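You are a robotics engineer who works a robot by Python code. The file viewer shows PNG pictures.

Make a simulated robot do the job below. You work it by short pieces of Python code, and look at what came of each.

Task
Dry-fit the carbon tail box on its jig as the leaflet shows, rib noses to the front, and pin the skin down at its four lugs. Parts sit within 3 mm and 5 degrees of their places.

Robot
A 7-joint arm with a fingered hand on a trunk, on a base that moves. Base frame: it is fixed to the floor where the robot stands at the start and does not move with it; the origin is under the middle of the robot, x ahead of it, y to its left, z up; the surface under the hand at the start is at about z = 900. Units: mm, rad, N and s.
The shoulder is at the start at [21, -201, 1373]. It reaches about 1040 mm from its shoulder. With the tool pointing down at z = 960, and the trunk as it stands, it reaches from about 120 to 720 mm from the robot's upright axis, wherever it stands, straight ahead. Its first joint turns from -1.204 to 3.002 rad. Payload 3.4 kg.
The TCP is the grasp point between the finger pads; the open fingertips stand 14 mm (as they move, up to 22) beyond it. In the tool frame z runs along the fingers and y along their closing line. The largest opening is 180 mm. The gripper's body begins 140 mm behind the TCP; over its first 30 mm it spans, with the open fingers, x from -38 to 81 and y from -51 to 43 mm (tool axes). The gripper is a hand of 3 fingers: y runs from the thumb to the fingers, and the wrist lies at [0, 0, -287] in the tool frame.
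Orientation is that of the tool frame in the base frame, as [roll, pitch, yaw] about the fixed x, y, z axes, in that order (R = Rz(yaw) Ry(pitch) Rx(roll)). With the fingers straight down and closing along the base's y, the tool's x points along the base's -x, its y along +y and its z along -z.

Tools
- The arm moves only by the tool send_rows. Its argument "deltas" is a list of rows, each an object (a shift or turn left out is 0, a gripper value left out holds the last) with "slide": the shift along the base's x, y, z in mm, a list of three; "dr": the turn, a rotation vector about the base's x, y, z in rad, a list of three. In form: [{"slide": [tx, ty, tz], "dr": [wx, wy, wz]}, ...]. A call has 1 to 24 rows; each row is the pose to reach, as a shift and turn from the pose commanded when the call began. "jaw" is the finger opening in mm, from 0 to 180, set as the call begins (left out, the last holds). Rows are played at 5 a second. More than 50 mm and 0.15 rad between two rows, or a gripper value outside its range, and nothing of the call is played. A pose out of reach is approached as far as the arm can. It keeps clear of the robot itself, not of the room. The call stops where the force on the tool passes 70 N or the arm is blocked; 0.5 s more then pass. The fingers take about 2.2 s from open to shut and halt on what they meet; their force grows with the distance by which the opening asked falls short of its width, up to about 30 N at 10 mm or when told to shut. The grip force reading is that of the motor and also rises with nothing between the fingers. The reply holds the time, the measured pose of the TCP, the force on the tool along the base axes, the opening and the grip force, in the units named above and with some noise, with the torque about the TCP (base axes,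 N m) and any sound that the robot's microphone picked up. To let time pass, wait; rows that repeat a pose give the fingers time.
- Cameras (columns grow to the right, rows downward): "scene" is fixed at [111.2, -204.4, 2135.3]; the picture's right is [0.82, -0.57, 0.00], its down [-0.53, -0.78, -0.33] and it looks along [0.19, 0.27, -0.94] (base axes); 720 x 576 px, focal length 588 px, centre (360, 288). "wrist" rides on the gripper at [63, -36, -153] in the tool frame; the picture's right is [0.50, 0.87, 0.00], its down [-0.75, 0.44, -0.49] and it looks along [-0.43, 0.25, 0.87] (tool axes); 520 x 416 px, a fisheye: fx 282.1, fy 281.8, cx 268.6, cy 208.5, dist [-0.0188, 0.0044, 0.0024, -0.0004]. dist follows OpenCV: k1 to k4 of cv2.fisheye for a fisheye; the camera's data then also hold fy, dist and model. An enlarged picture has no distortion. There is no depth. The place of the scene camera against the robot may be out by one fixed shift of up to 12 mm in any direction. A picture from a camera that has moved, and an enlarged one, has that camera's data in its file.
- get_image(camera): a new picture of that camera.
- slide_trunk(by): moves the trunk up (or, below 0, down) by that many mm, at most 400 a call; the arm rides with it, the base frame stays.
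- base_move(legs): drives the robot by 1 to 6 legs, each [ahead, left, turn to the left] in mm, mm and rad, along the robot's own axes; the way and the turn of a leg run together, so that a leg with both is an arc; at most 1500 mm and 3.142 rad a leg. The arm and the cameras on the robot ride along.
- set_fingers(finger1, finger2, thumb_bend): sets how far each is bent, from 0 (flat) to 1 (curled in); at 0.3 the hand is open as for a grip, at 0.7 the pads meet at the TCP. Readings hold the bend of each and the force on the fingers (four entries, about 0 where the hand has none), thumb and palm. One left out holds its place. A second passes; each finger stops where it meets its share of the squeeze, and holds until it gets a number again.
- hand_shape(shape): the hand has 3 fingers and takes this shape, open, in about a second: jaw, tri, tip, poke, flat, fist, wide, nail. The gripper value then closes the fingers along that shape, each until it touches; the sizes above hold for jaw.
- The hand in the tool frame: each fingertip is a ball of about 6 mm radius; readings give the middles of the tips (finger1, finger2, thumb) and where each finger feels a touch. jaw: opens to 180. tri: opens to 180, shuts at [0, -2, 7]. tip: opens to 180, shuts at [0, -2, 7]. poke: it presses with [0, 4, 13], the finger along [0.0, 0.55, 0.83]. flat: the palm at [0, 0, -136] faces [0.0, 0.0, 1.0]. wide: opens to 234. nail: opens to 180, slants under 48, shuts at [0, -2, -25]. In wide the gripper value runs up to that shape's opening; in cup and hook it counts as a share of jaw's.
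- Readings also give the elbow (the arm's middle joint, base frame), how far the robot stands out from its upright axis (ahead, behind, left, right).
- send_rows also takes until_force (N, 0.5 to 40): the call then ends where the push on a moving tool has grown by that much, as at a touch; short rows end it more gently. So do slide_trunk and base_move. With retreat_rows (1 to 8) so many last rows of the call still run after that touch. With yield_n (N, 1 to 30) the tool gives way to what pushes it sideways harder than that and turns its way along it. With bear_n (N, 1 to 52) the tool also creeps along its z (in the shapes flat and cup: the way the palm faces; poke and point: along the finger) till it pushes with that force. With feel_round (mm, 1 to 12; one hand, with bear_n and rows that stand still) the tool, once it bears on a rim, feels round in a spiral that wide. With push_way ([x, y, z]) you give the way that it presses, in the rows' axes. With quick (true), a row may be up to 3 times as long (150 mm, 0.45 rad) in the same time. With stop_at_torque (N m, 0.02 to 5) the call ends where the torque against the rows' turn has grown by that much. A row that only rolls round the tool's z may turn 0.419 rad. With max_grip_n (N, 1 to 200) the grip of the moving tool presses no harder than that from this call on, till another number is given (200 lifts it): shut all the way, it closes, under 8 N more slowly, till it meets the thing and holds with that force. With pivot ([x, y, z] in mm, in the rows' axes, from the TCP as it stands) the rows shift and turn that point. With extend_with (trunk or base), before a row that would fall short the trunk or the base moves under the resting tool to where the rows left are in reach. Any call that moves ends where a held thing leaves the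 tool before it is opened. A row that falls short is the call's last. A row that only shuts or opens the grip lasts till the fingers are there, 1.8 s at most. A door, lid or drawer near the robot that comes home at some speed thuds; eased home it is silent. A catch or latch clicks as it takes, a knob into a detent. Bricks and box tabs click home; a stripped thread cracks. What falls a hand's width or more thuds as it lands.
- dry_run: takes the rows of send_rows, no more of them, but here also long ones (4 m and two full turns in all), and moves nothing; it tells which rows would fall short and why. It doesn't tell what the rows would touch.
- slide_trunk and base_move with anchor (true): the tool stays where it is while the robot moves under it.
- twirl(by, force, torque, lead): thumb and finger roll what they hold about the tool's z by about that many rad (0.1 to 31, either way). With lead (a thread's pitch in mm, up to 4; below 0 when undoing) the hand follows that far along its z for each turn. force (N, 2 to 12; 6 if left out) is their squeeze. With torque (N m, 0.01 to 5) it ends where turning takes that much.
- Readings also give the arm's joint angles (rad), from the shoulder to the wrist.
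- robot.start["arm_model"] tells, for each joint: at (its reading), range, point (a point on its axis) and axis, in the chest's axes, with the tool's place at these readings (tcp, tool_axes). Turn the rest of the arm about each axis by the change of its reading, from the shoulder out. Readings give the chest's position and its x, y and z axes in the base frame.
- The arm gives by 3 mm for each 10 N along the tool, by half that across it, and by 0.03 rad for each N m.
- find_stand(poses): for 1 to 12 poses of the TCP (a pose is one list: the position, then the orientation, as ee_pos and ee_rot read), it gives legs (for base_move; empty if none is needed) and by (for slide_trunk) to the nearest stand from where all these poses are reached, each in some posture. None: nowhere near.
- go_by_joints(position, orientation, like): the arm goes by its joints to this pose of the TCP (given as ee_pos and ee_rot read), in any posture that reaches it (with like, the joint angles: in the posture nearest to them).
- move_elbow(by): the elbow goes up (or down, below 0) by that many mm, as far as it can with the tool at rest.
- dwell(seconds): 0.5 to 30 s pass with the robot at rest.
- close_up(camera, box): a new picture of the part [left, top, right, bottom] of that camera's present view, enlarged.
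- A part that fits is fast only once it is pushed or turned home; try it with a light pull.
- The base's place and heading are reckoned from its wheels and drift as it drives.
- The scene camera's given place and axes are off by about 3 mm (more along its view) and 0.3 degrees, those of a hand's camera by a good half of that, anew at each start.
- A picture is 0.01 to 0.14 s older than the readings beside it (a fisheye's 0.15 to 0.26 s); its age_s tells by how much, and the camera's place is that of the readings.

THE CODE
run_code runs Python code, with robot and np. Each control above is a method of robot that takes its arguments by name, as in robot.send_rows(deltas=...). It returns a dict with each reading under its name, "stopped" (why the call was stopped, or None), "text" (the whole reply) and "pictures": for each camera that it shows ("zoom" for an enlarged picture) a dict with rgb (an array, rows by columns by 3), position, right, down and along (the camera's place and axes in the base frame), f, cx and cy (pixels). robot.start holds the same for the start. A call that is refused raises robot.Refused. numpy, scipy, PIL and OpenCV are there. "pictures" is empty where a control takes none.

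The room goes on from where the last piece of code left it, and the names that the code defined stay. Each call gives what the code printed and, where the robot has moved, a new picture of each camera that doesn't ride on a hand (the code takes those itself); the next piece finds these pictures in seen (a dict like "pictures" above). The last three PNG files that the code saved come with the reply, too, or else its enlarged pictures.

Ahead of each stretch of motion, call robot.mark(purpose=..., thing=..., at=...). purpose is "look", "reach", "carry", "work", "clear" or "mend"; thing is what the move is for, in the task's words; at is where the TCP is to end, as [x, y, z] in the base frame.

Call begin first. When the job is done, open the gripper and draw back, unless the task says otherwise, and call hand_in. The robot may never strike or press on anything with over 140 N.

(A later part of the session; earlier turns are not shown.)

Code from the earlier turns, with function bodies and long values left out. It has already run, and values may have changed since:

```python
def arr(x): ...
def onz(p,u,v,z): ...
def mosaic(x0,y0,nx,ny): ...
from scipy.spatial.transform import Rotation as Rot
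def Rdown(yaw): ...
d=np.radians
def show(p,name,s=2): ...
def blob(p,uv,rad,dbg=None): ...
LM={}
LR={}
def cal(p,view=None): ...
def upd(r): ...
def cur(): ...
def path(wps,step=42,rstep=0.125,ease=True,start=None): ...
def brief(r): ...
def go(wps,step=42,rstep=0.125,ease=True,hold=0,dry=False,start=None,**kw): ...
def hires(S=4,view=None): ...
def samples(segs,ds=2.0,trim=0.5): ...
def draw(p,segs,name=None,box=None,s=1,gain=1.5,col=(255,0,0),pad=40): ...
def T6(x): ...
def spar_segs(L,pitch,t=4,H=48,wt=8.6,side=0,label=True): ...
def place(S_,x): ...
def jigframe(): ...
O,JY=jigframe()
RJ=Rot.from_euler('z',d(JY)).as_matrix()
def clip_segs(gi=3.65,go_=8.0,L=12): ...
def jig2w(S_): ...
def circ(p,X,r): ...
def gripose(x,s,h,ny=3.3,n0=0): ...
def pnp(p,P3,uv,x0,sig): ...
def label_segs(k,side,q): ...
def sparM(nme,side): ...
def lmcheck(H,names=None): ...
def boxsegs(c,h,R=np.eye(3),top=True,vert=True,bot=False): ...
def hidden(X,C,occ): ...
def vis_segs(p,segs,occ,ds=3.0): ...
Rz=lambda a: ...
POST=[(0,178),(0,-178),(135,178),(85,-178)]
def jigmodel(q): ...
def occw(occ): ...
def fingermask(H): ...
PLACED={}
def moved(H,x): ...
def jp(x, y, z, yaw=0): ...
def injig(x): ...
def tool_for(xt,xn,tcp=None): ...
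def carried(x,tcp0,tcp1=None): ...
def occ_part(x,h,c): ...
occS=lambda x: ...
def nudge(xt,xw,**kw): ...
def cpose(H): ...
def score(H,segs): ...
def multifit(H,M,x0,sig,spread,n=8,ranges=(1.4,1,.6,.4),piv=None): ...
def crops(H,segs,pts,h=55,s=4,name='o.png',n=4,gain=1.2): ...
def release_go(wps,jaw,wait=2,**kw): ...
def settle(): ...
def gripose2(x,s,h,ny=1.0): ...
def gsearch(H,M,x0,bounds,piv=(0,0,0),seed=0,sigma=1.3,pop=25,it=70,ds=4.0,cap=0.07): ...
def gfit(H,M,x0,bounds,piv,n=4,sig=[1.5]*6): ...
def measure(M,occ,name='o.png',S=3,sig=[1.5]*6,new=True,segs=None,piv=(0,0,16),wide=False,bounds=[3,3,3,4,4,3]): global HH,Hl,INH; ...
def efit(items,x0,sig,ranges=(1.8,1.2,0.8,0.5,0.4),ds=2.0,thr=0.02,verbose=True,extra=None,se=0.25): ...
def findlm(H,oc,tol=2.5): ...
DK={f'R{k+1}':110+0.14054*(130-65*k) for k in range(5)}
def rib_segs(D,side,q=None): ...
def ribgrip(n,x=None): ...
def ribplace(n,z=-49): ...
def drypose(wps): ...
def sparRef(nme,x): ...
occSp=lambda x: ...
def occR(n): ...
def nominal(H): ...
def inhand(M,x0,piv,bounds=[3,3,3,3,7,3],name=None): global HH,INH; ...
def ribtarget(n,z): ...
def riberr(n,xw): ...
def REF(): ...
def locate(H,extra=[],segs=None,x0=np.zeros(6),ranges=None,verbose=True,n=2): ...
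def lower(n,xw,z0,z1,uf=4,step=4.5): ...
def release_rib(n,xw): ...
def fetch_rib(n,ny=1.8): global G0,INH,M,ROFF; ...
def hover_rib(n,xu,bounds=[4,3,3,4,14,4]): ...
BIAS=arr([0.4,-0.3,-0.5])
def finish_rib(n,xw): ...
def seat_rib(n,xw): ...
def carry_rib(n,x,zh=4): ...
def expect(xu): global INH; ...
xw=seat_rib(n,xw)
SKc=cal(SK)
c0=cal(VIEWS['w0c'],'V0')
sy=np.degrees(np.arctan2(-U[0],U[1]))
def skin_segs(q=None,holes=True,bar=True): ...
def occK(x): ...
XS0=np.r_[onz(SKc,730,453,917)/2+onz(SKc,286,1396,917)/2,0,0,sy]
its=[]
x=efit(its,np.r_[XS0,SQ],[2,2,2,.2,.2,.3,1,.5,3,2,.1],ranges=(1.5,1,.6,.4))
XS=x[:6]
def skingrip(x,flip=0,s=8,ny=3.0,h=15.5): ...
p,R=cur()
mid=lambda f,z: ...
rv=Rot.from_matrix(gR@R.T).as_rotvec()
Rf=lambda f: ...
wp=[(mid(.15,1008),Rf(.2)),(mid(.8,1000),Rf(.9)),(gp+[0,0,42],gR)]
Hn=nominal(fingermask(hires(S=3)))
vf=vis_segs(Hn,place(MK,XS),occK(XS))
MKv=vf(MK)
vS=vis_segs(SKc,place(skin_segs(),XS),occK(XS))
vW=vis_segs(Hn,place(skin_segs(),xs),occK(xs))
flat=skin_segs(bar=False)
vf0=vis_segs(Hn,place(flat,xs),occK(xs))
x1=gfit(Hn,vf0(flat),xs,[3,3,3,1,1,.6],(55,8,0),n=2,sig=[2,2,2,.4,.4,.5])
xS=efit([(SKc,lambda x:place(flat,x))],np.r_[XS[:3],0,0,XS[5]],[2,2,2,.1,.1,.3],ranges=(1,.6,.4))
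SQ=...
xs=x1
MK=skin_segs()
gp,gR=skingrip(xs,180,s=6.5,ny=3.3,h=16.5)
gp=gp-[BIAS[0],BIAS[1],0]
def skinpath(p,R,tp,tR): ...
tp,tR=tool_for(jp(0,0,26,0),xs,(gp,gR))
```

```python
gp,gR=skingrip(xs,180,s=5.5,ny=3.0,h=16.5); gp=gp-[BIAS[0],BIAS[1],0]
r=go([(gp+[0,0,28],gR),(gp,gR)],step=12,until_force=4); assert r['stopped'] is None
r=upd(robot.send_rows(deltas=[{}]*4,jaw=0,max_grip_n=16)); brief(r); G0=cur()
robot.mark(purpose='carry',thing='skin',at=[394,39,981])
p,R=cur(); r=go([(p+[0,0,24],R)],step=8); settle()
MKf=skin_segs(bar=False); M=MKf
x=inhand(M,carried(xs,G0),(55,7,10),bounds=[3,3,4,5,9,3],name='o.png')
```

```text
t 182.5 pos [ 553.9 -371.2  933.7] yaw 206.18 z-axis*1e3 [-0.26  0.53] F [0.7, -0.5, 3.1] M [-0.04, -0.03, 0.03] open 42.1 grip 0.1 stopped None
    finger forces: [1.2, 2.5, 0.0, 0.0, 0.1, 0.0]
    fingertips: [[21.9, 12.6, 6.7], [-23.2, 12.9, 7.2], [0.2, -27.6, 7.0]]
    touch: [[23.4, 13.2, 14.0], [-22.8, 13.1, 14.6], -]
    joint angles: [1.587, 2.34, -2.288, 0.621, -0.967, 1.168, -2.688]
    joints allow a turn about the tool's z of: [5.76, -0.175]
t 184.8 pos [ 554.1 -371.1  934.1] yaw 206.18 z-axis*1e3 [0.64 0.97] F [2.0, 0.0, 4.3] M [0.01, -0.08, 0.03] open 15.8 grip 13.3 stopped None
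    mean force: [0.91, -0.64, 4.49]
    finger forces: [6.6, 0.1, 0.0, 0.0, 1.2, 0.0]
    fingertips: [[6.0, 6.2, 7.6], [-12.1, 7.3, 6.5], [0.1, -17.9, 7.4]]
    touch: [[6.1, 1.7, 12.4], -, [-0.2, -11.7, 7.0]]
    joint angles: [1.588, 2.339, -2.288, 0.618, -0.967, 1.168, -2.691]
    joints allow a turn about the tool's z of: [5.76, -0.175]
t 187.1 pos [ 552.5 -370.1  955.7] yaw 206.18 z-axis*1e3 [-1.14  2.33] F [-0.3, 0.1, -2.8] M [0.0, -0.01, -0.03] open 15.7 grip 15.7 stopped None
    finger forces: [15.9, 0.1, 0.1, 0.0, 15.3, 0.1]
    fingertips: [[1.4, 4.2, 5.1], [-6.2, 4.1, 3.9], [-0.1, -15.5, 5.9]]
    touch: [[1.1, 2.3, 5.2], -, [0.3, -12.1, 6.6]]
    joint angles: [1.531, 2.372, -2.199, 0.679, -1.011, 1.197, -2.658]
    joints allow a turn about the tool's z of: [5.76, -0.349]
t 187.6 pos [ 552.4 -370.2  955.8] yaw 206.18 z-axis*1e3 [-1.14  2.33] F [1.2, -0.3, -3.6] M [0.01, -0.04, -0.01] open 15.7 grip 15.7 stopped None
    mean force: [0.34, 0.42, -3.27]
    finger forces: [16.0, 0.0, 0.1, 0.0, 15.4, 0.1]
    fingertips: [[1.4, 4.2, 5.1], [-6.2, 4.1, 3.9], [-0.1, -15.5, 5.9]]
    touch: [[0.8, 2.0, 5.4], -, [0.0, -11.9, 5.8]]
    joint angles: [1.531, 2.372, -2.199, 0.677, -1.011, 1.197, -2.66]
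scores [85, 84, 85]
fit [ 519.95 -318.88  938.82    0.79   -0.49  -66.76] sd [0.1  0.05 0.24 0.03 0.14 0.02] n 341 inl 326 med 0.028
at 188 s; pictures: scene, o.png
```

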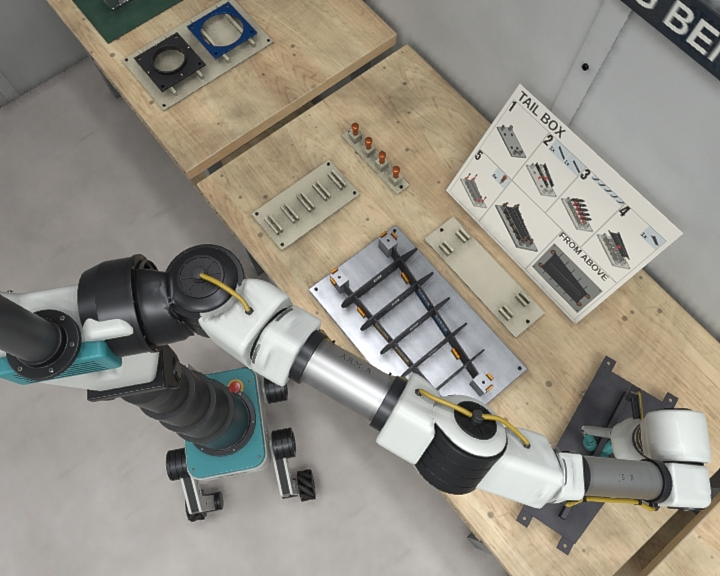

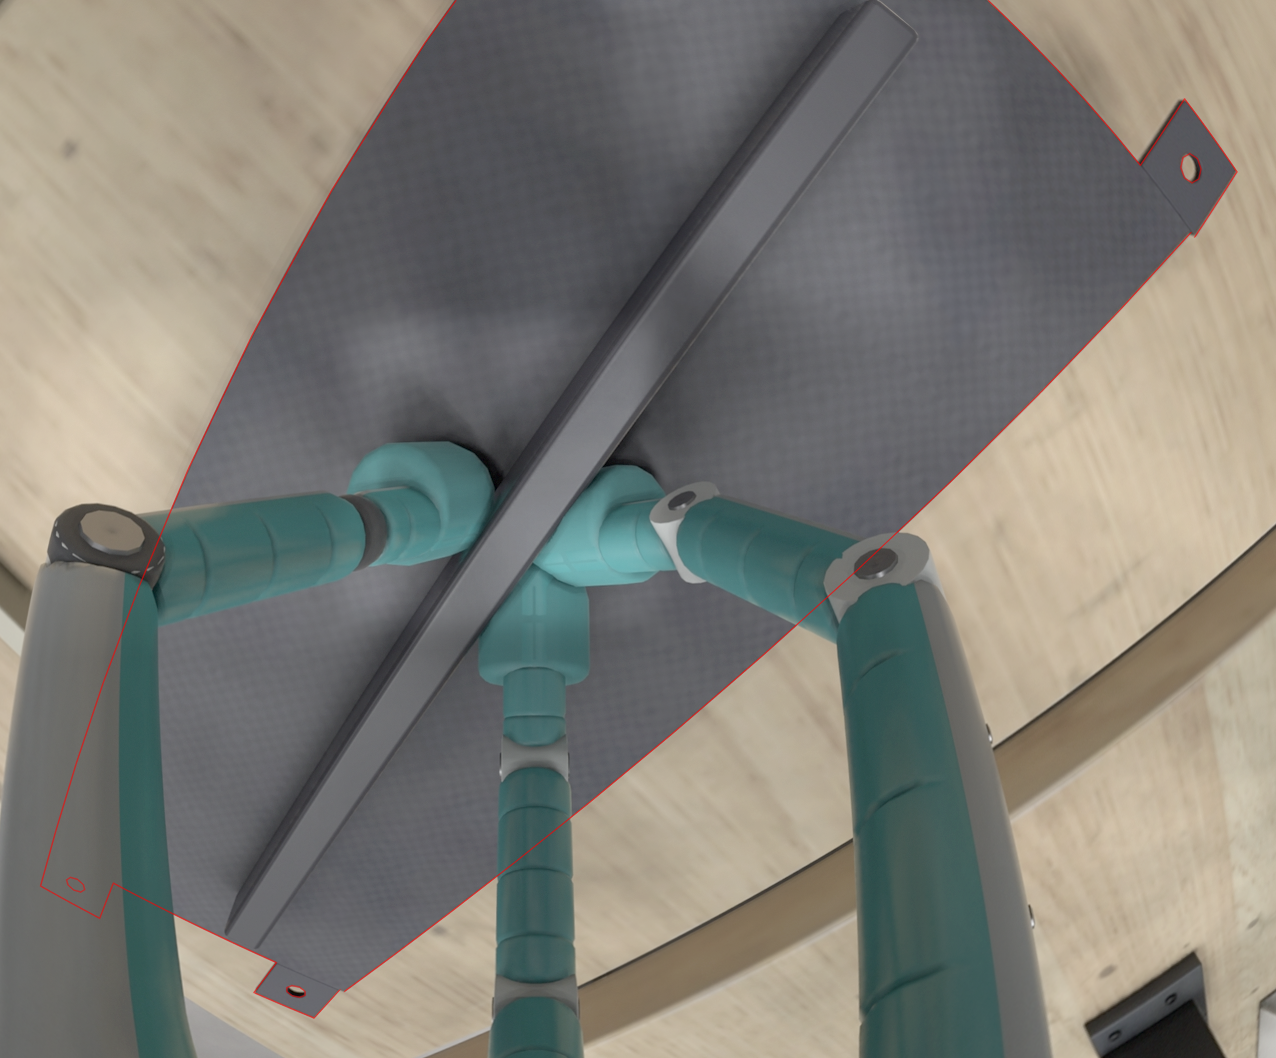

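```python
tp,tR=tool_for(jp(0,0,20,0)+[1.0,0.3,0,0,0,0],x); p,R=cur()
rv=Rot.from_matrix(tR@R.T).as_rotvec(); Rf=lambda f:Rot.from_rotvec(f*rv).as_matrix()@R; mid=lambda f,z:np.r_[(p*(1-f)+tp*f)[:2],z]; zc=tp[2]+20
wp=[(mid(.03,zc-22),R),(mid(.2,zc),Rf(.1)),(mid(.55,zc),Rf(.5)),(mid(.9,zc-2),Rf(.93)),(tp,tR)]
rows=path(wp,step=25,rstep=.08); t=robot.dry_run(deltas=rows)['text']; print(len(rows),t); assert t.startswith('every') and len(rows)<=24
r=upd(robot.send_rows(deltas=rows)); brief(r); settle()
occSk=lambda x:occK(x)+occ_part(x,[55.5,166,1.3],[43.5,0,-1])+occ_part(x,[17,84,1.3],[110,82,-1])+occ_part(x,[12,50,1.3],[132,116,-1])+[o for c_ in POST for o in occ_part(x,[12.3,12.3,1.3],[*c_,-1])]
def REF2(): return np.concatenate([REF()]+[PLACED[k][0] for k in DK])
xw=measure(M,occSk,segs=REF2(),piv=(55,7,10),bounds=[3,3,4,5,9,5],wide=True)
```

```text
22 every row is in reach
fingertips at the last pose, as now bent (base frame): [[400.0, 44.0, 995.0], [401.0, 36.0, 997.0], [381.0, 39.0, 995.0]]
t 193.5 pos [ 395.4   41.4 1000.7] yaw 278.66 z-axis*1e3 [-7.44 -8.21] F [0.1, -0.1, -3.9] M [-0.01, -0.05, 0.01] open 15.8 grip 15.4 stopped None
    finger forces: [18.1, 0.1, 0.0, 0.1, 16.6, 0.0]
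    fingertips: [[2.6, 2.5, 5.7], [-4.3, 4.3, 4.4], [-0.2, -15.6, 5.1]]
    touch: [[1.7, 1.0, 6.5], -, [0.0, -12.1, 5.9]]
    joint angles: [0.567, 2.443, -1.719, 2.211, -1.265, 0.501, -2.592]
    joints allow a turn about the tool's z of: [6.283, -0.524]
t 194.0 pos [ 395.5   41.4 1000.6] yaw 278.66 z-axis*1e3 [-5.46 -7.91] F [-0.3, -0.6, -2.8] M [0.02, -0.02, -0.01] open 15.8 grip 16.5 stopped None
    mean force: [-0.36, -0.23, -2.9]
    finger forces: [17.9, 0.0, 0.0, 0.1, 16.7, 0.0]
    fingertips: [[2.6, 2.5, 5.7], [-4.3, 4.3, 4.4], [-0.2, -15.6, 5.1]]
    touch: [[1.1, 1.1, 5.5], -, [0.0, -11.6, 5.5]]
    joint angles: [0.567, 2.443, -1.719, 2.211, -1.265, 0.501, -2.592]
scores [83, 83]
fit [337.58  25.15 985.14   0.82   0.3    8.98] sd [0.05 0.12 0.22 0.03 0.14 0.02] n 339 inl 312 med 0.037 
score 83 slip [ 0.44 -2.38  0.05  0.37  0.46  3.18]
[26, 26] ['k3']
fit [-2.07 -4.9  -0.76  0.17 -0.1  -0.  ] sd [0.51 0.21 0.22 0.04 0.1  0.03] n 130 inl 88 med 0.112 [ 0.01 -0.  ]
seen tcp - read tcp [-1.46 -2.16 -0.49] [ 0.33  0.15 -0.05]
IN JIG [-1.88 -4.49 21.36  0.97  0.17  3.11]
at 194 s; pictures: scene, o.png
```

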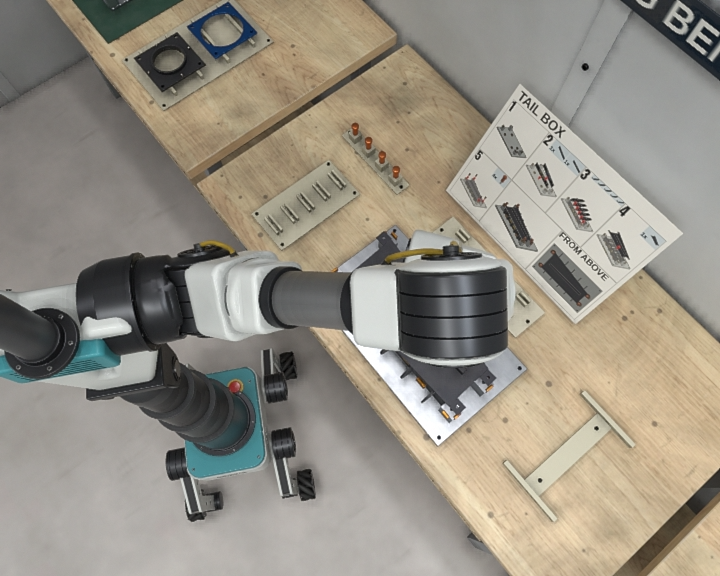

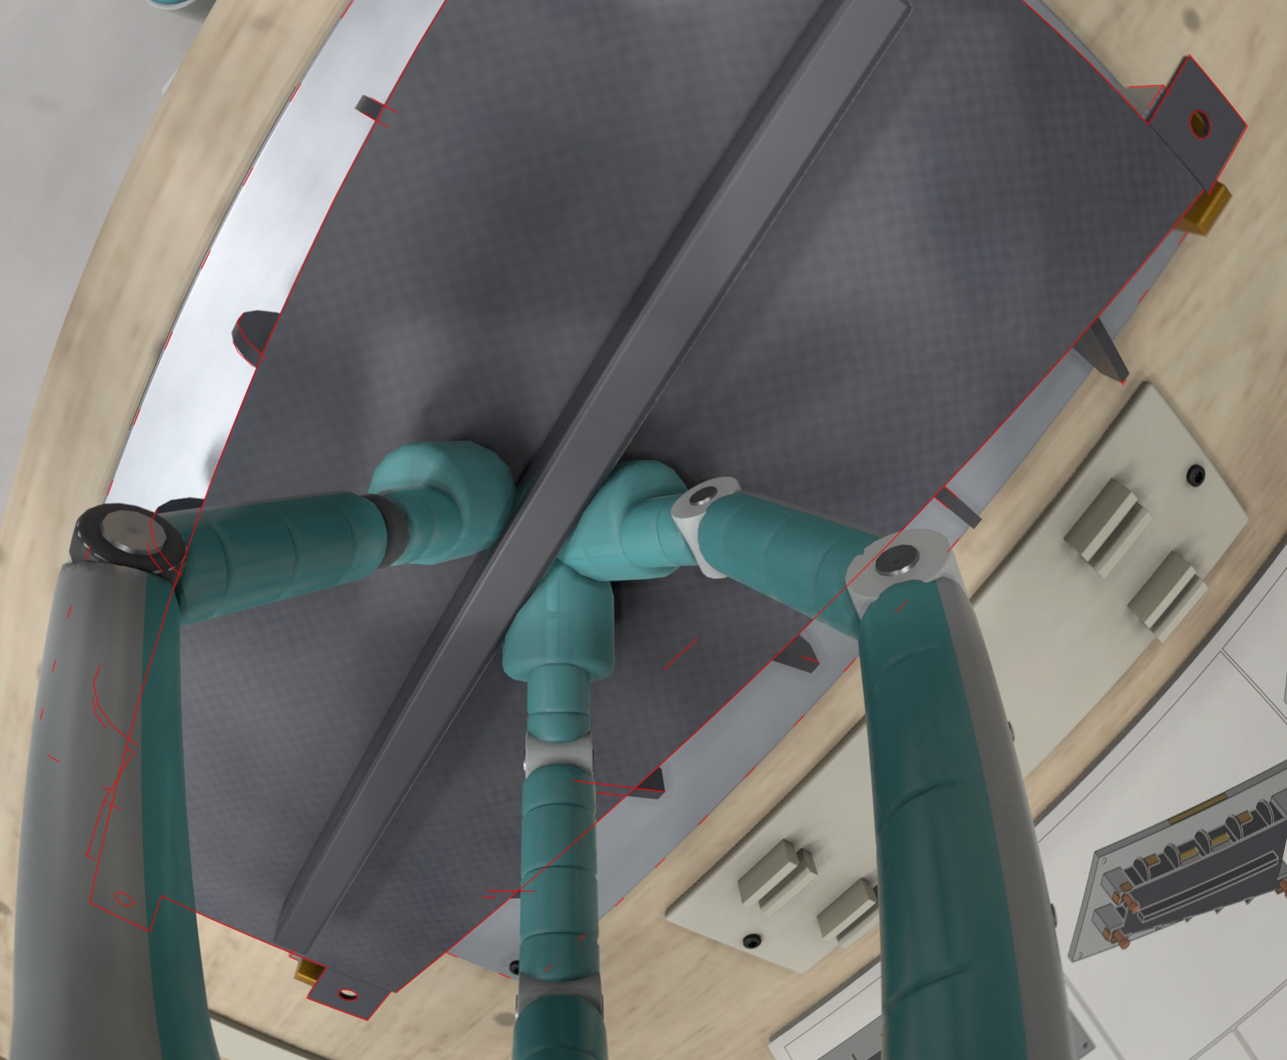

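```python
def occSk(x):
    p,R=T6(x); Rb=R@Rz(-8)
    return occK(x)+occ_part(x,[55.5,166.3,1.3],[43.5,0,-1])+[(p+R@[122,0,-1]-Rb[:,0]*24+Rb[:,1]*2.5,Rb,arr([24.4,163,1.3]))]+[o for c_ in POST for o in occ_part(x,[12.3,12.3,1.3],[*c_,-1])]
SP2=cal(mosaic(400,180,2,2)); dbg=[]
for nme,uv in [('sP2',(7.3*6+200,0)),]: pass
show(SP2,'o2.png',1)
J3=cal(mosaic(300,190,2,3)); draw(J3,place(MKf,xw),'o.png',s=1.1,gain=1.3);
```

```text
at 194 s; pictures: o2.png, o.png
```

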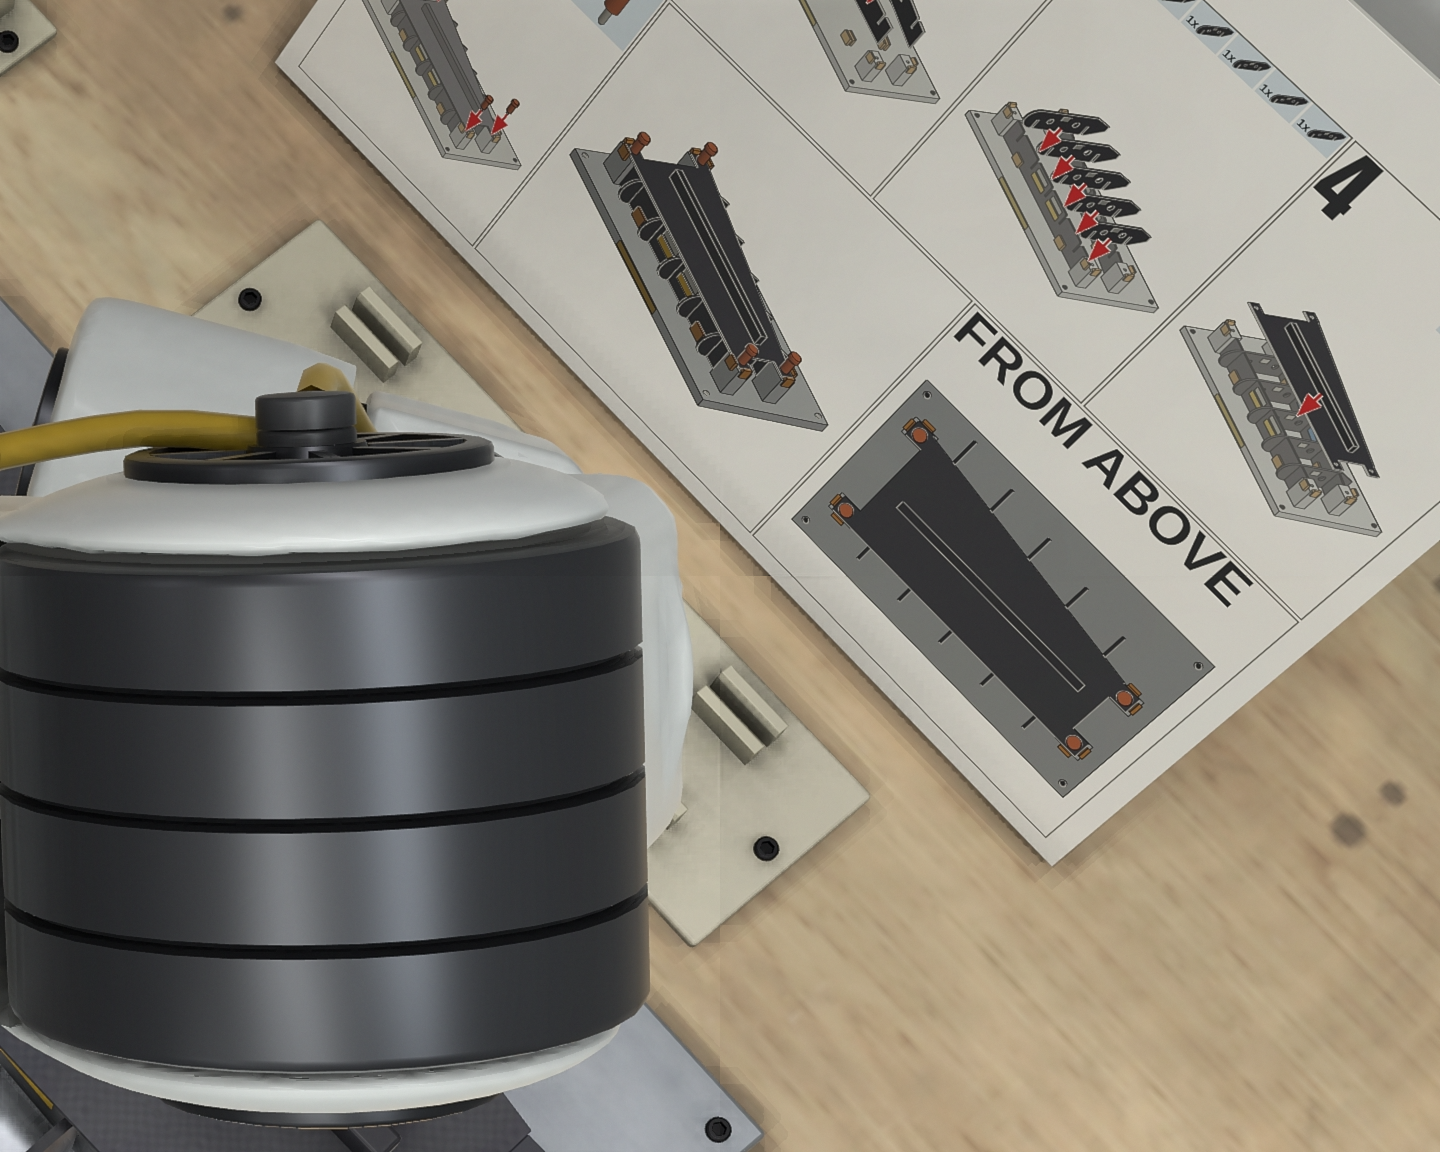

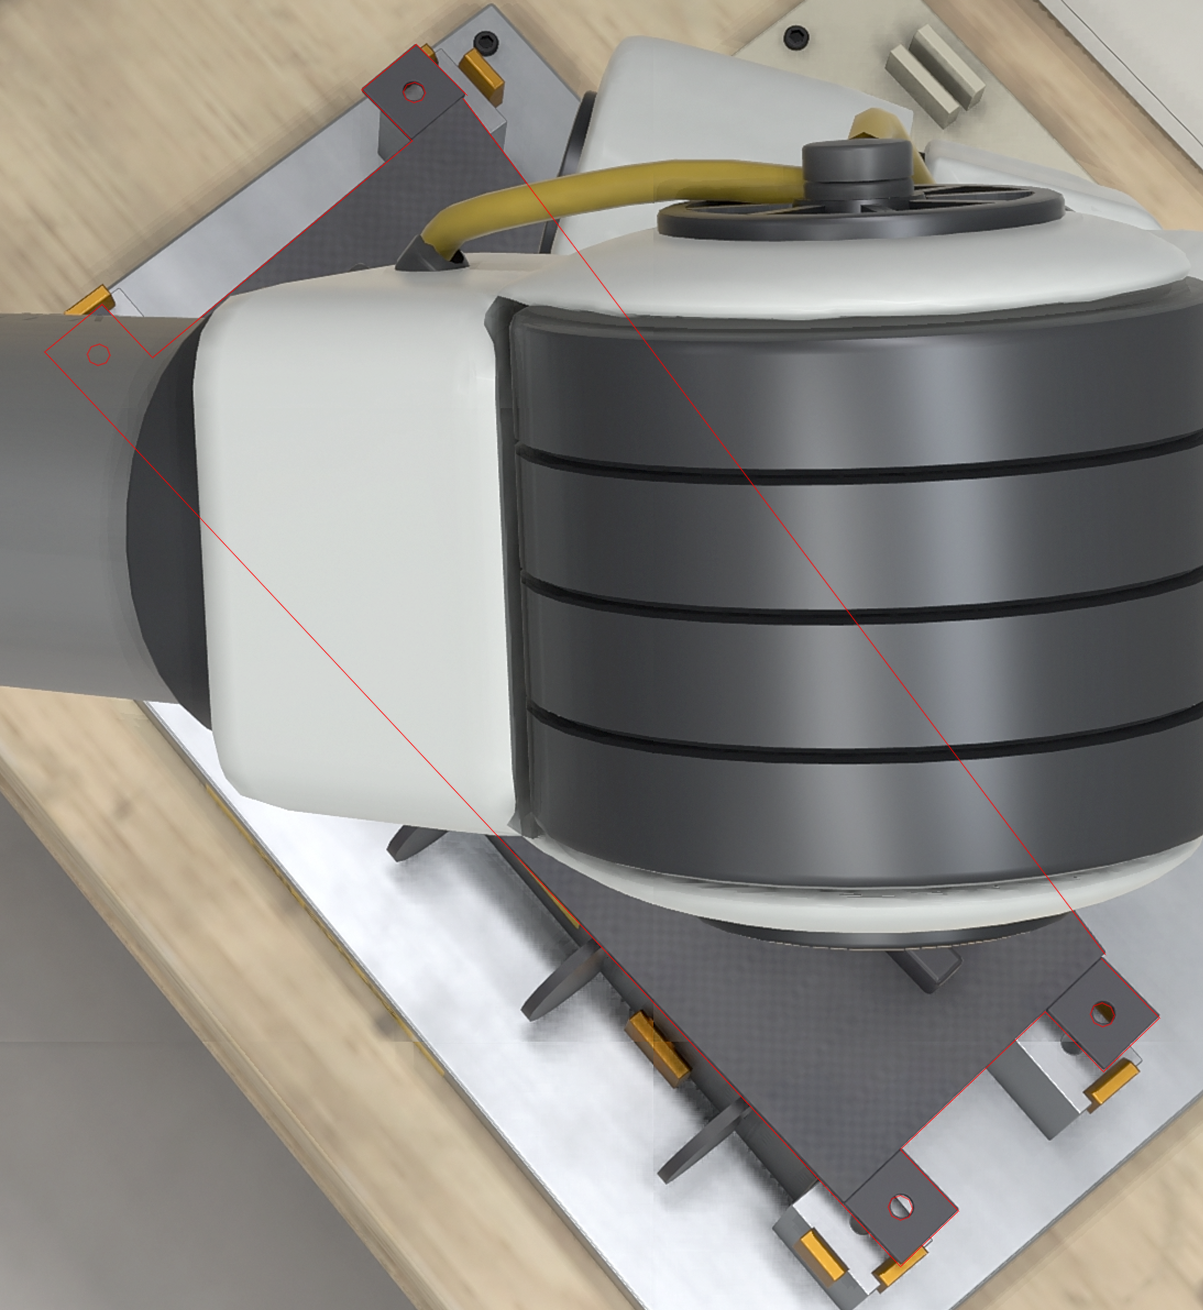

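```python
for nme,uv in [('sP2',(250,299)),('sP3',(766,848))]:
    b_=blob(SP2,uv,12); LM[nme]=onz(SP2,b_[0],b_[1],LM['sP1'][2]); LR[nme]=4.6
r=nudge(jp(0.1,0.05,14.5,0),xw,step=4,rstep=.02); settle()
xw=measure(M,occSk,segs=REF2(),piv=(55,7,10),bounds=[2,2,2,3,5,4],name=None)
def skin_scene(xw,name='o.png'):
    J3=cal(mosaic(300,190,2,3)); 
    x2=efit([(J3,lambda x:place(MKf,x))],xw,[2,2,.3,.1,.2,1],ranges=(1.2,.8,.5,.4),verbose=False); print('scene says',injig(x2))
    draw(J3,place(MKf,x2),name,s=1.1,gain=1.3); return x2
x2=skin_scene(xw)
```

```text
delta [ 2.46  1.73 -6.87]
t 195.2 pos [399.3  42.8 994.7] yaw 276.03 z-axis*1e3 [  1.93 -23.93] F [-0.5, 0.0, -2.6] M [0.02, -0.02, -0.01] open 15.8 grip 15.5 stopped None
    finger forces: [17.9, 0.0, 0.0, 0.0, 16.6, 0.1]
    fingertips: [[2.6, 2.5, 5.7], [-4.3, 4.3, 4.4], [-0.2, -15.6, 5.1]]
    touch: [[2.4, 1.1, 6.3], -, [-0.3, -11.6, 6.8]]
    joint angles: [0.518, 2.414, -1.695, 2.208, -1.293, 0.471, -2.489]
    joints allow a turn about the tool's z of: [6.283, -0.524]
t 195.7 pos [399.4  42.9 994.7] yaw 276.03 z-axis*1e3 [  3.11 -23.8 ] F [-0.4, 0.3, -2.9] M [0.01, 0.01, 0.0] open 15.8 grip 16.1 stopped None
    mean force: [0.13, 0.32, -3.37]
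    finger forces: [18.0, 0.0, 0.1, 0.0, 16.8, 0.1]
    fingertips: [[2.6, 2.5, 5.7], [-4.3, 4.3, 4.4], [-0.2, -15.6, 5.1]]
    touch: [[1.9, 1.5, 5.6], -, [0.1, -12.0, 6.7]]
    joint angles: [0.518, 2.414, -1.693, 2.208, -1.295, 0.471, -2.487]
score 81 slip [ 0.05 -0.1   0.08  0.13  0.07  0.14]
[30, 30] []
fit [-0.45 -3.59 -0.41  0.    0.19  0.07] sd [0.38 0.27 0.17 0.06 0.08 0.03] n 142 inl 101 med 0.117 
seen tcp - read tcp [-1.41 -2.15 -0.99] [ 0.19  0.48 -0.03]
IN JIG [ 1.76 -1.06 15.16  0.01  0.2   0.64]
scene says [ 1.63 -0.84 15.31  0.11  0.08  0.54]
at 196 s; pictures: scene, o.png
```

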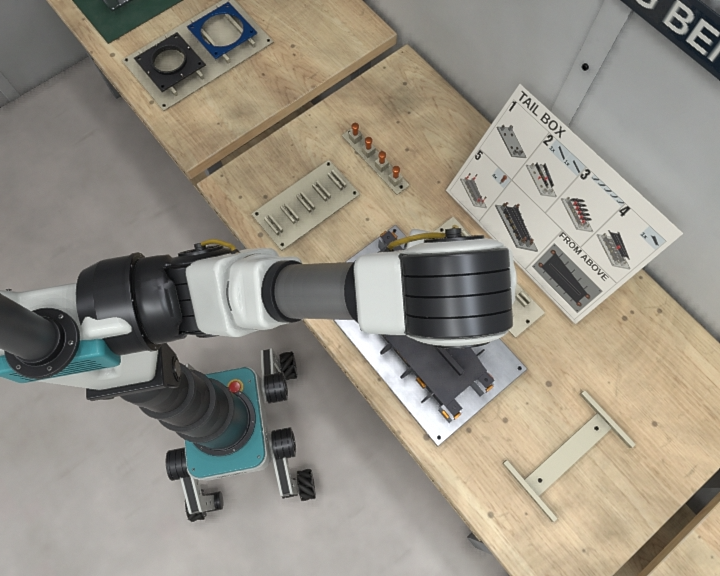

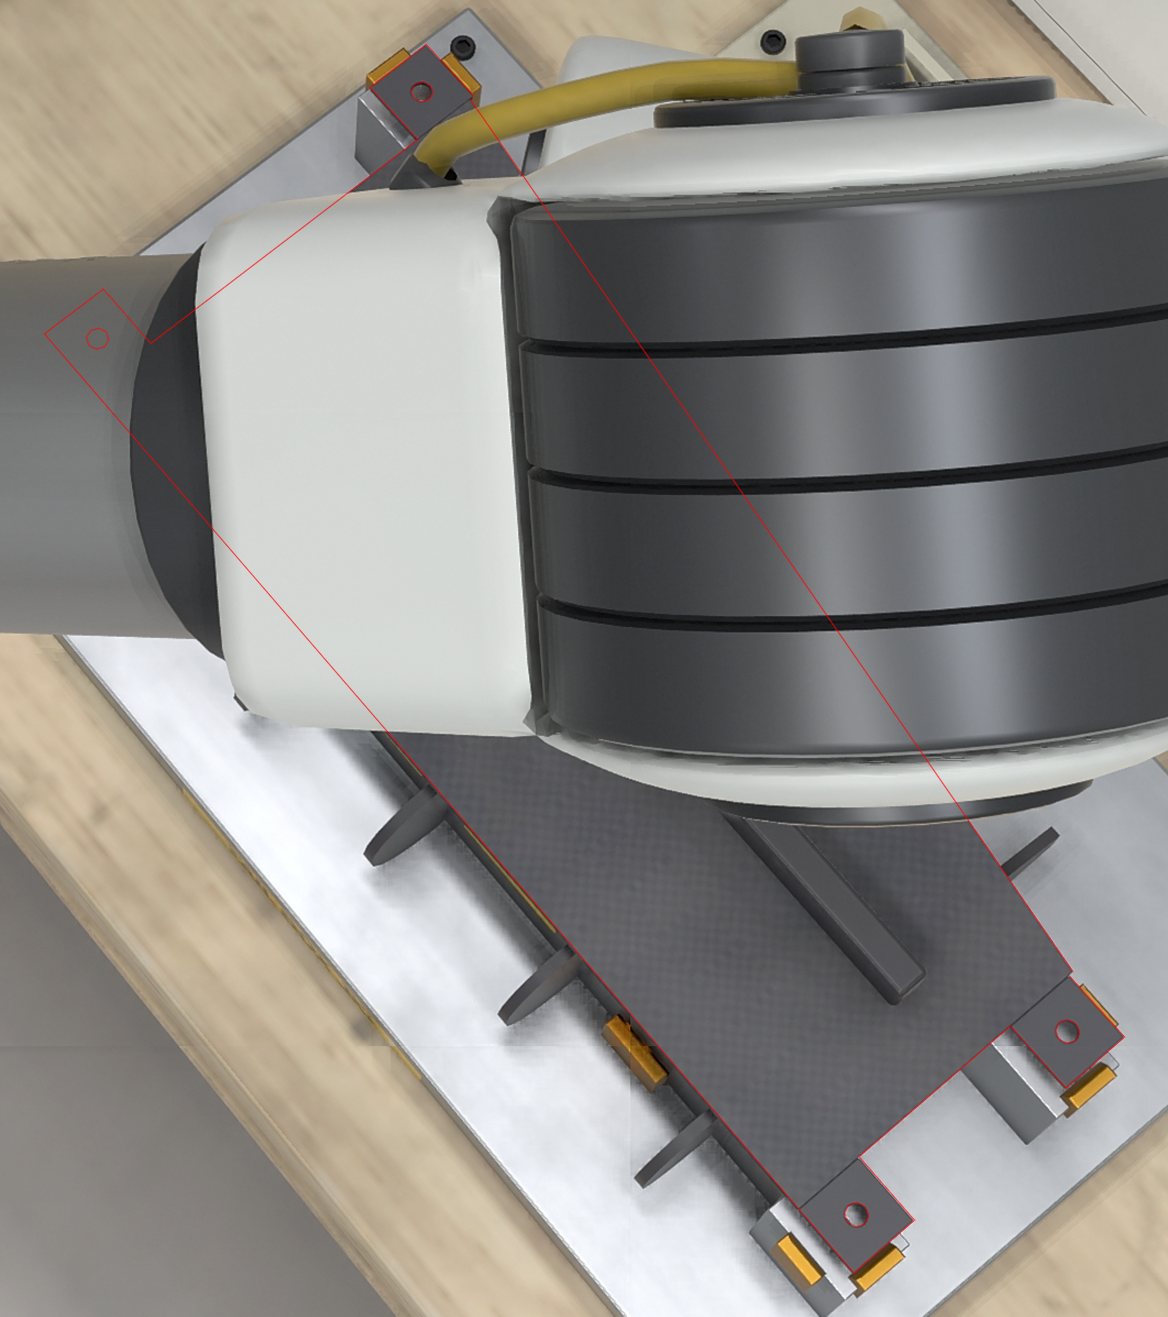

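```python
xa=(xw+x2)/2
r=nudge(jp(0.1,0.05,13,0),xa,step=3,rstep=.02); settle()
xw=measure(M,occSk,segs=REF2(),piv=(55,7,10),bounds=[2,2,2,3,5,4],name=None); x2=skin_scene(xw); xa=(xw+x2)/2
def lugerr(x): return (place(arr([[*c_,0] for c_ in POST]),x)-O)@RJ-arr([[*c_,0] for c_ in POST])
e=lugerr(xa); print(e)
if np.abs(e[:,:2]).max()<2.0:
    w1=tool_for(jp(0.1,0.05,11.5,0),xa); w2=tool_for(jp(0.1,0.05,-0.8,0),xa)
    r=go([w1,w2],step=2.5,rstep=.02,until_force=8); settle()
    xw=measure(M,occSk,segs=REF2(),piv=(55,7,10),bounds=[2,2,2,3,5,4],name='o2.png'); x2=skin_scene(xw); print(lugerr(x2))
```

```text
delta [-1.54  0.23 -2.1 ]
t 196.5 pos [397.4  43.7 991.1] yaw 275.39 z-axis*1e3 [ -1.32 -24.23] F [-0.1, 1.2, -3.1] M [0.01, 0.0, -0.04] open 15.8 grip 16.2 stopped None
    finger forces: [18.2, 0.0, 0.1, 0.0, 16.7, 0.0]
    fingertips: [[2.6, 2.5, 5.7], [-4.3, 4.3, 4.4], [-0.2, -15.6, 5.1]]
    touch: [[2.2, 1.0, 6.0], -, [-0.4, -12.1, 5.9]]
    joint angles: [0.51, 2.403, -1.695, 2.208, -1.3, 0.461, -2.466]
    joints allow a turn about the tool's z of: [6.283, -0.524]
t 197.0 pos [397.4  43.7 991.1] yaw 275.39 z-axis*1e3 [ -1.32 -24.23] F [0.6, -0.8, -3.3] M [0.0, -0.06, 0.02] open 15.8 grip 15.4 stopped None
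    mean force: [-0.34, 0.27, -2.94]
    finger forces: [18.1, 0.0, 0.1, 0.0, 17.2, 0.0]
    fingertips: [[4.6, 2.6, 6.1], [-3.8, 4.4, 3.7], [-0.2, -15.6, 5.1]]
    touch: [[1.1, 1.4, 5.8], -, [0.3, -13.2, 5.5]]
    joint angles: [0.51, 2.405, -1.695, 2.208, -1.3, 0.461, -2.466]
score 81 slip [-0.17 -0.19 -0.15 -0.02 -0.07  0.37]
[36, 35] ['sP3']
fit [-1.9  -3.27 -0.01 -0.13  0.04  0.08] sd [0.27 0.25 0.12 0.06 0.06 0.02] n 172 inl 104 med 0.138 [0.01 0.01]
seen tcp - read tcp [-1.38 -1.8  -0.41] [0.08 0.2  0.03]
IN JIG [-0.35  0.68 11.98 -0.14  0.1   0.43]
scene says [-0.46 -0.15 12.03 -0.14 -0.02  0.79]
[[-2.31  0.25 11.57]
 [ 1.5   0.28 12.44]
 [-2.32  1.7  11.47]
 [ 1.49  1.19 12.38]]
at 197 s; pictures: scene, o.png
```

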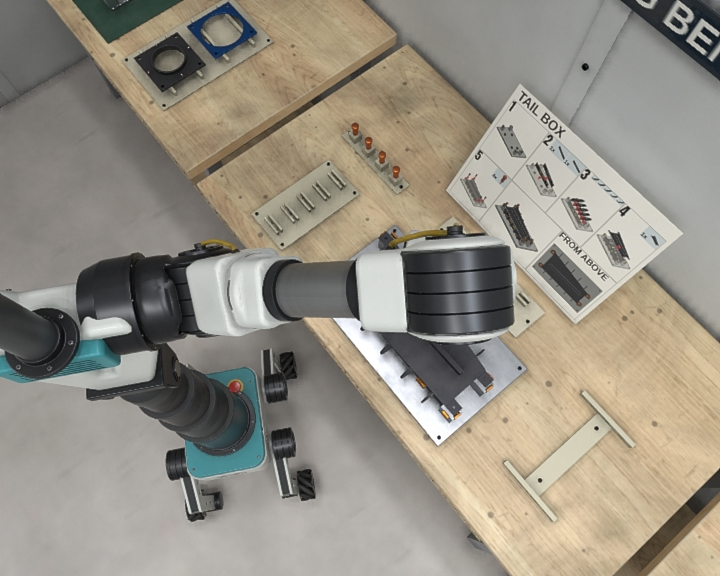

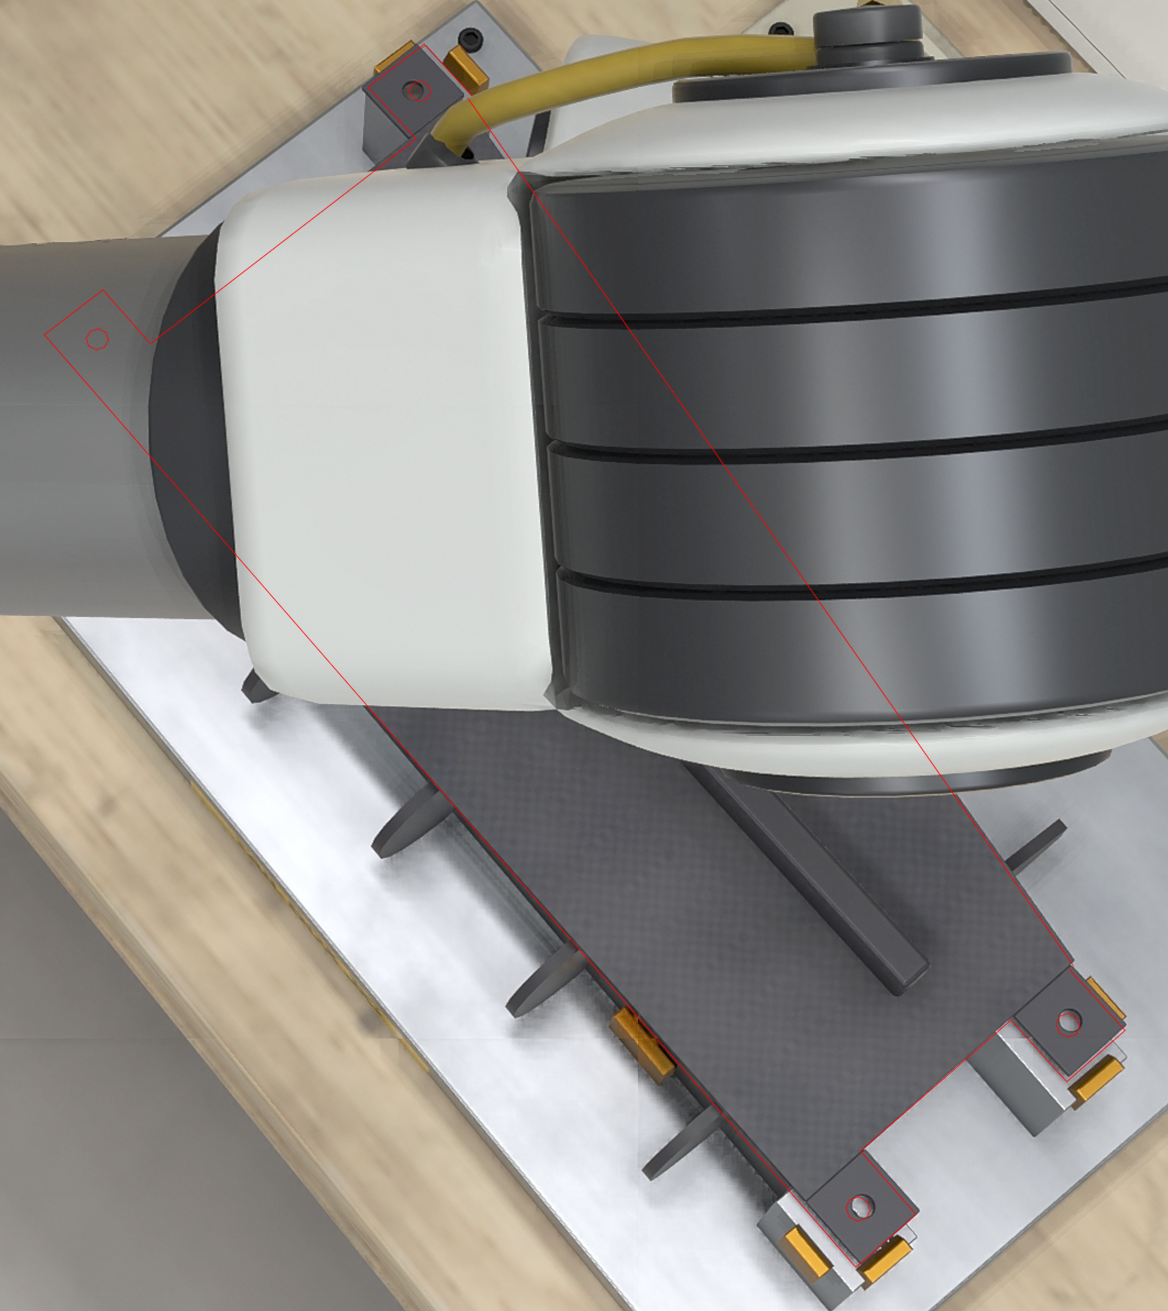

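```python
r=upd(robot.dwell(seconds=1.0)); brief(r)
def skin_scene(xw,name='o.png'):
    J3=cal(mosaic(300,190,2,3)); best=None
    for k in range(2):
        xg,s_=gsearch(J3,MKf,xw,[3,3,.3,.1,.2,2],piv=(55,7,0),seed=k,sigma=0.3,ds=3)
        x2=efit([(J3,lambda x:place(MKf,x))],xg,[2,2,.3,.1,.2,1],ranges=(.8,.5,.4),verbose=False); s_=score(J3,place(MKf,x2))
        if best is None or s_>best[0]: best=(s_,x2)
    x2=best[1]; print('scene says',injig(x2)); draw(J3,place(MKf,x2),name,s=1.1,gain=1.3); return x2
xw=measure(M,occSk,segs=REF2(),piv=(55,7,10),bounds=[2,2,2,3,5,4],name=None); x2=skin_scene(xw); xa=(xw+x2)/2; print(lugerr(xa))
```

```text
t 198.0 pos [397.5  43.6 991.1] yaw 275.39 z-axis*1e3 [ -0.32 -24.14] F [0.1, 0.0, -2.6] M [0.02, -0.04, -0.02] open 15.4 grip 16.7 stopped None
    mean force: [0.0, -0.08, -3.06]
    finger forces: [18.1, 0.0, 0.0, 0.0, 17.1, 0.0]
    fingertips: [[3.6, 2.9, 5.9], [-3.8, 4.4, 3.7], [-0.2, -15.6, 5.1]]
    touch: [[1.8, 0.8, 6.0], -, [-0.4, -13.0, 5.9]]
    joint angles: [0.51, 2.405, -1.695, 2.208, -1.3, 0.461, -2.466]
scores [81, 81]
fit [339.22  27.82 974.79  -0.02   0.26   8.3 ] sd [0.05 0.13 0.2  0.03 0.12 0.02] n 334 inl 313 med 0.038 
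score 81 slip [ 0.4  -1.78  0.22  0.    0.22  2.07]
[35, 36] []
fit [-0.79 -3.6   0.12 -0.07  0.29 -0.03] sd [0.34 0.25 0.13 0.06 0.07 0.03] n 178 inl 135 med 0.121 
seen tcp - read tcp [-1.01 -2.06 -0.52] [ 0.13  0.5  -0.08]
IN JIG [ 0.21 -1.41 12.33 -0.05  0.56  2.4 ]
scene says [-0.13 -1.45 12.67  0.04  0.41  2.46]
[[-7.51 -1.59 12.5 ]
 [ 7.58 -1.27 12.5 ]
 [-7.63  4.13 11.36]
 [ 7.5   2.33 11.79]]
at 198 s; pictures: scene, o.png
```

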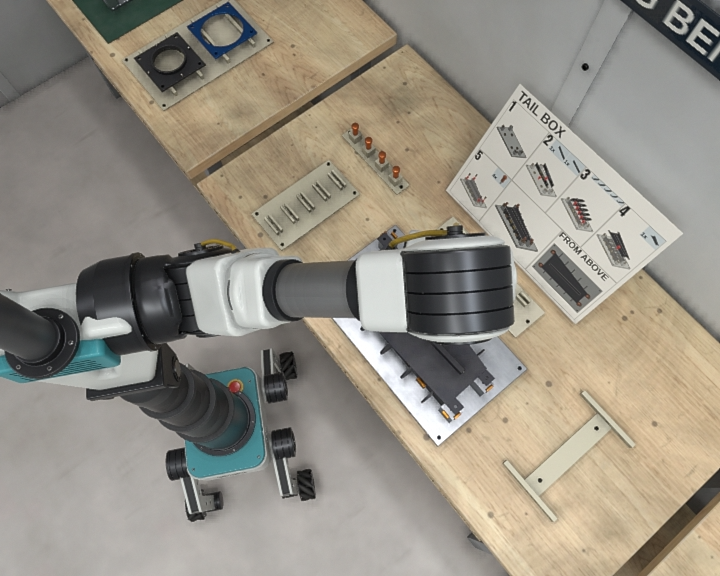

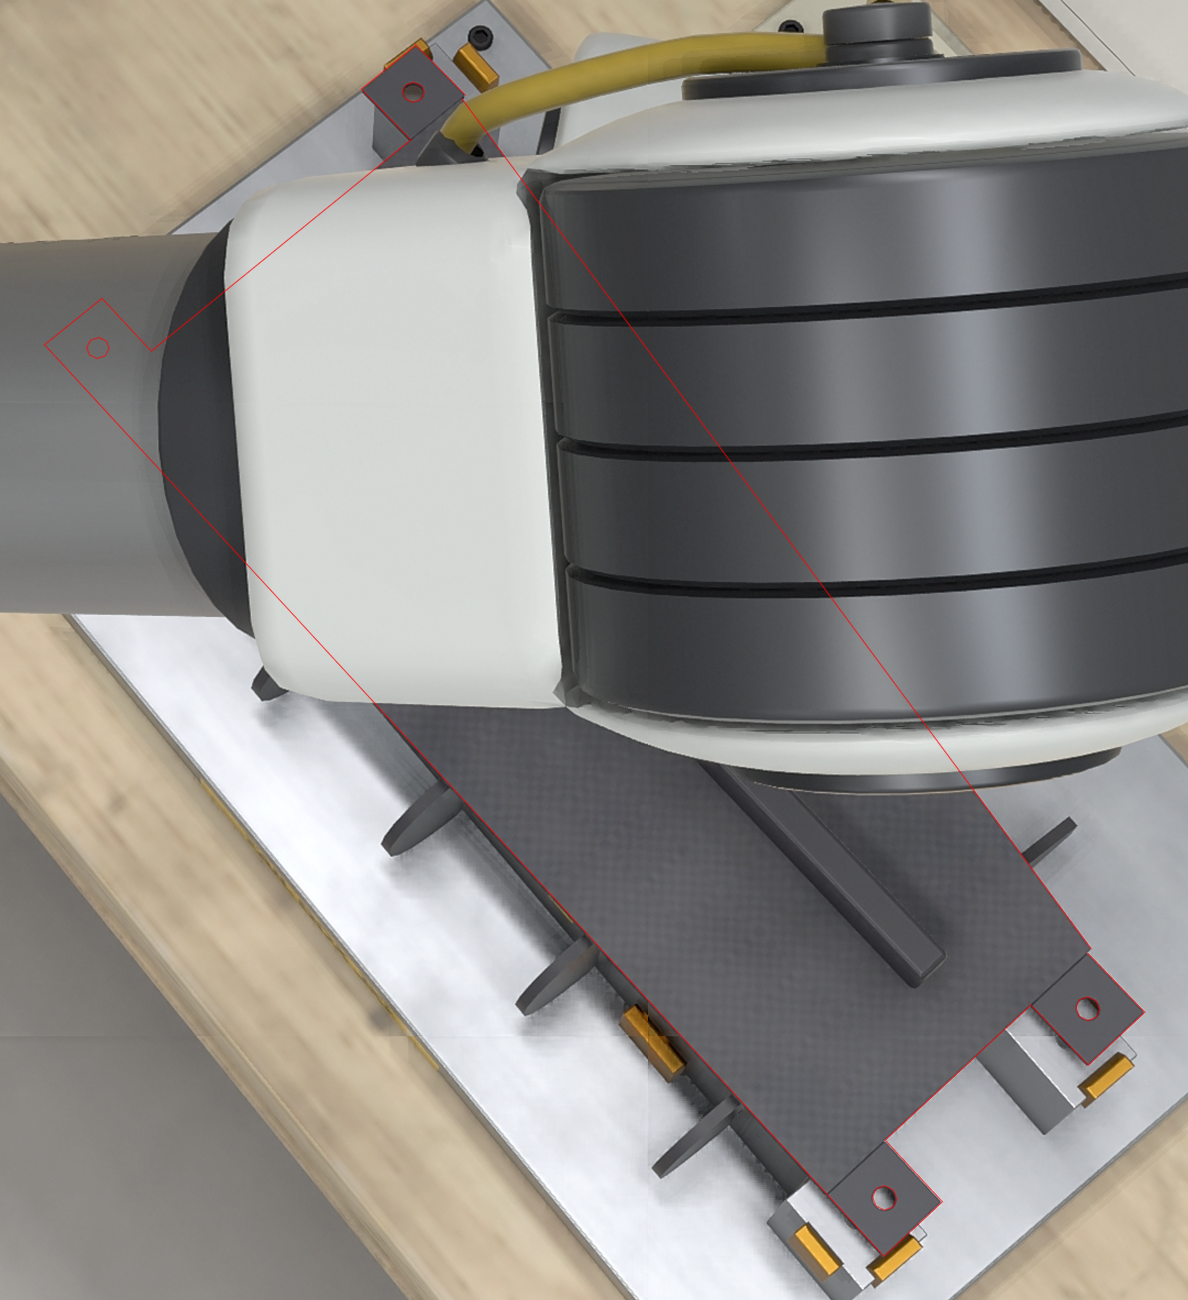

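```python
import inspect
print(xw,x2,xa)
print(cur())
```

```text
[337.56  24.03 975.09  -0.05   0.56   8.28] [337.23  23.96 975.43   0.04   0.41   8.34] [337.39  24.   975.26  -0.     0.48   8.31]
(array([397.5,  43.6, 991.1]), array([[-0.09,  1.  , -0.  ],
       [ 1.  ,  0.09, -0.02],
       [-0.02, -0.  , -1.  ]]))
at 198 s; pictures: none, as the robot has not moved
```

```python
xw=measure(M,occSk,segs=REF2(),piv=(55,7,10),bounds=[2,2,2,3,5,4],name='w.png'); x2=skin_scene(xw)
xa=(arr(xw)+arr(x2))/2
print(xw,x2); lugerr(xw); lugerr(x2); print(lugerr(xa))
```

```text
score 81 slip [0.01 0.   0.03 0.   0.01 0.  ]
[35, 36] []
fit [-0.79 -3.56  0.13 -0.07  0.29 -0.03] sd [0.33 0.23 0.13 0.05 0.07 0.03] n 182 inl 142 med 0.118 
seen tcp - read tcp [-1.02 -2.03 -0.5 ] [ 0.13  0.5  -0.08]
IN JIG [ 0.2  -1.37 12.38 -0.05  0.57  2.39]
scene says [-0.05 -1.44 12.31  0.04  0.34  2.45]
[337.55  24.07 975.14  -0.05   0.57   8.27] [337.31  23.98 975.07   0.04   0.34   8.33]
[[-7.45 -1.56 12.33]
 [ 7.6  -1.24 12.36]
 [-7.57  4.15 11.26]
 [ 7.52  2.35 11.69]]
at 198 s; pictures: w.png, o.png
```

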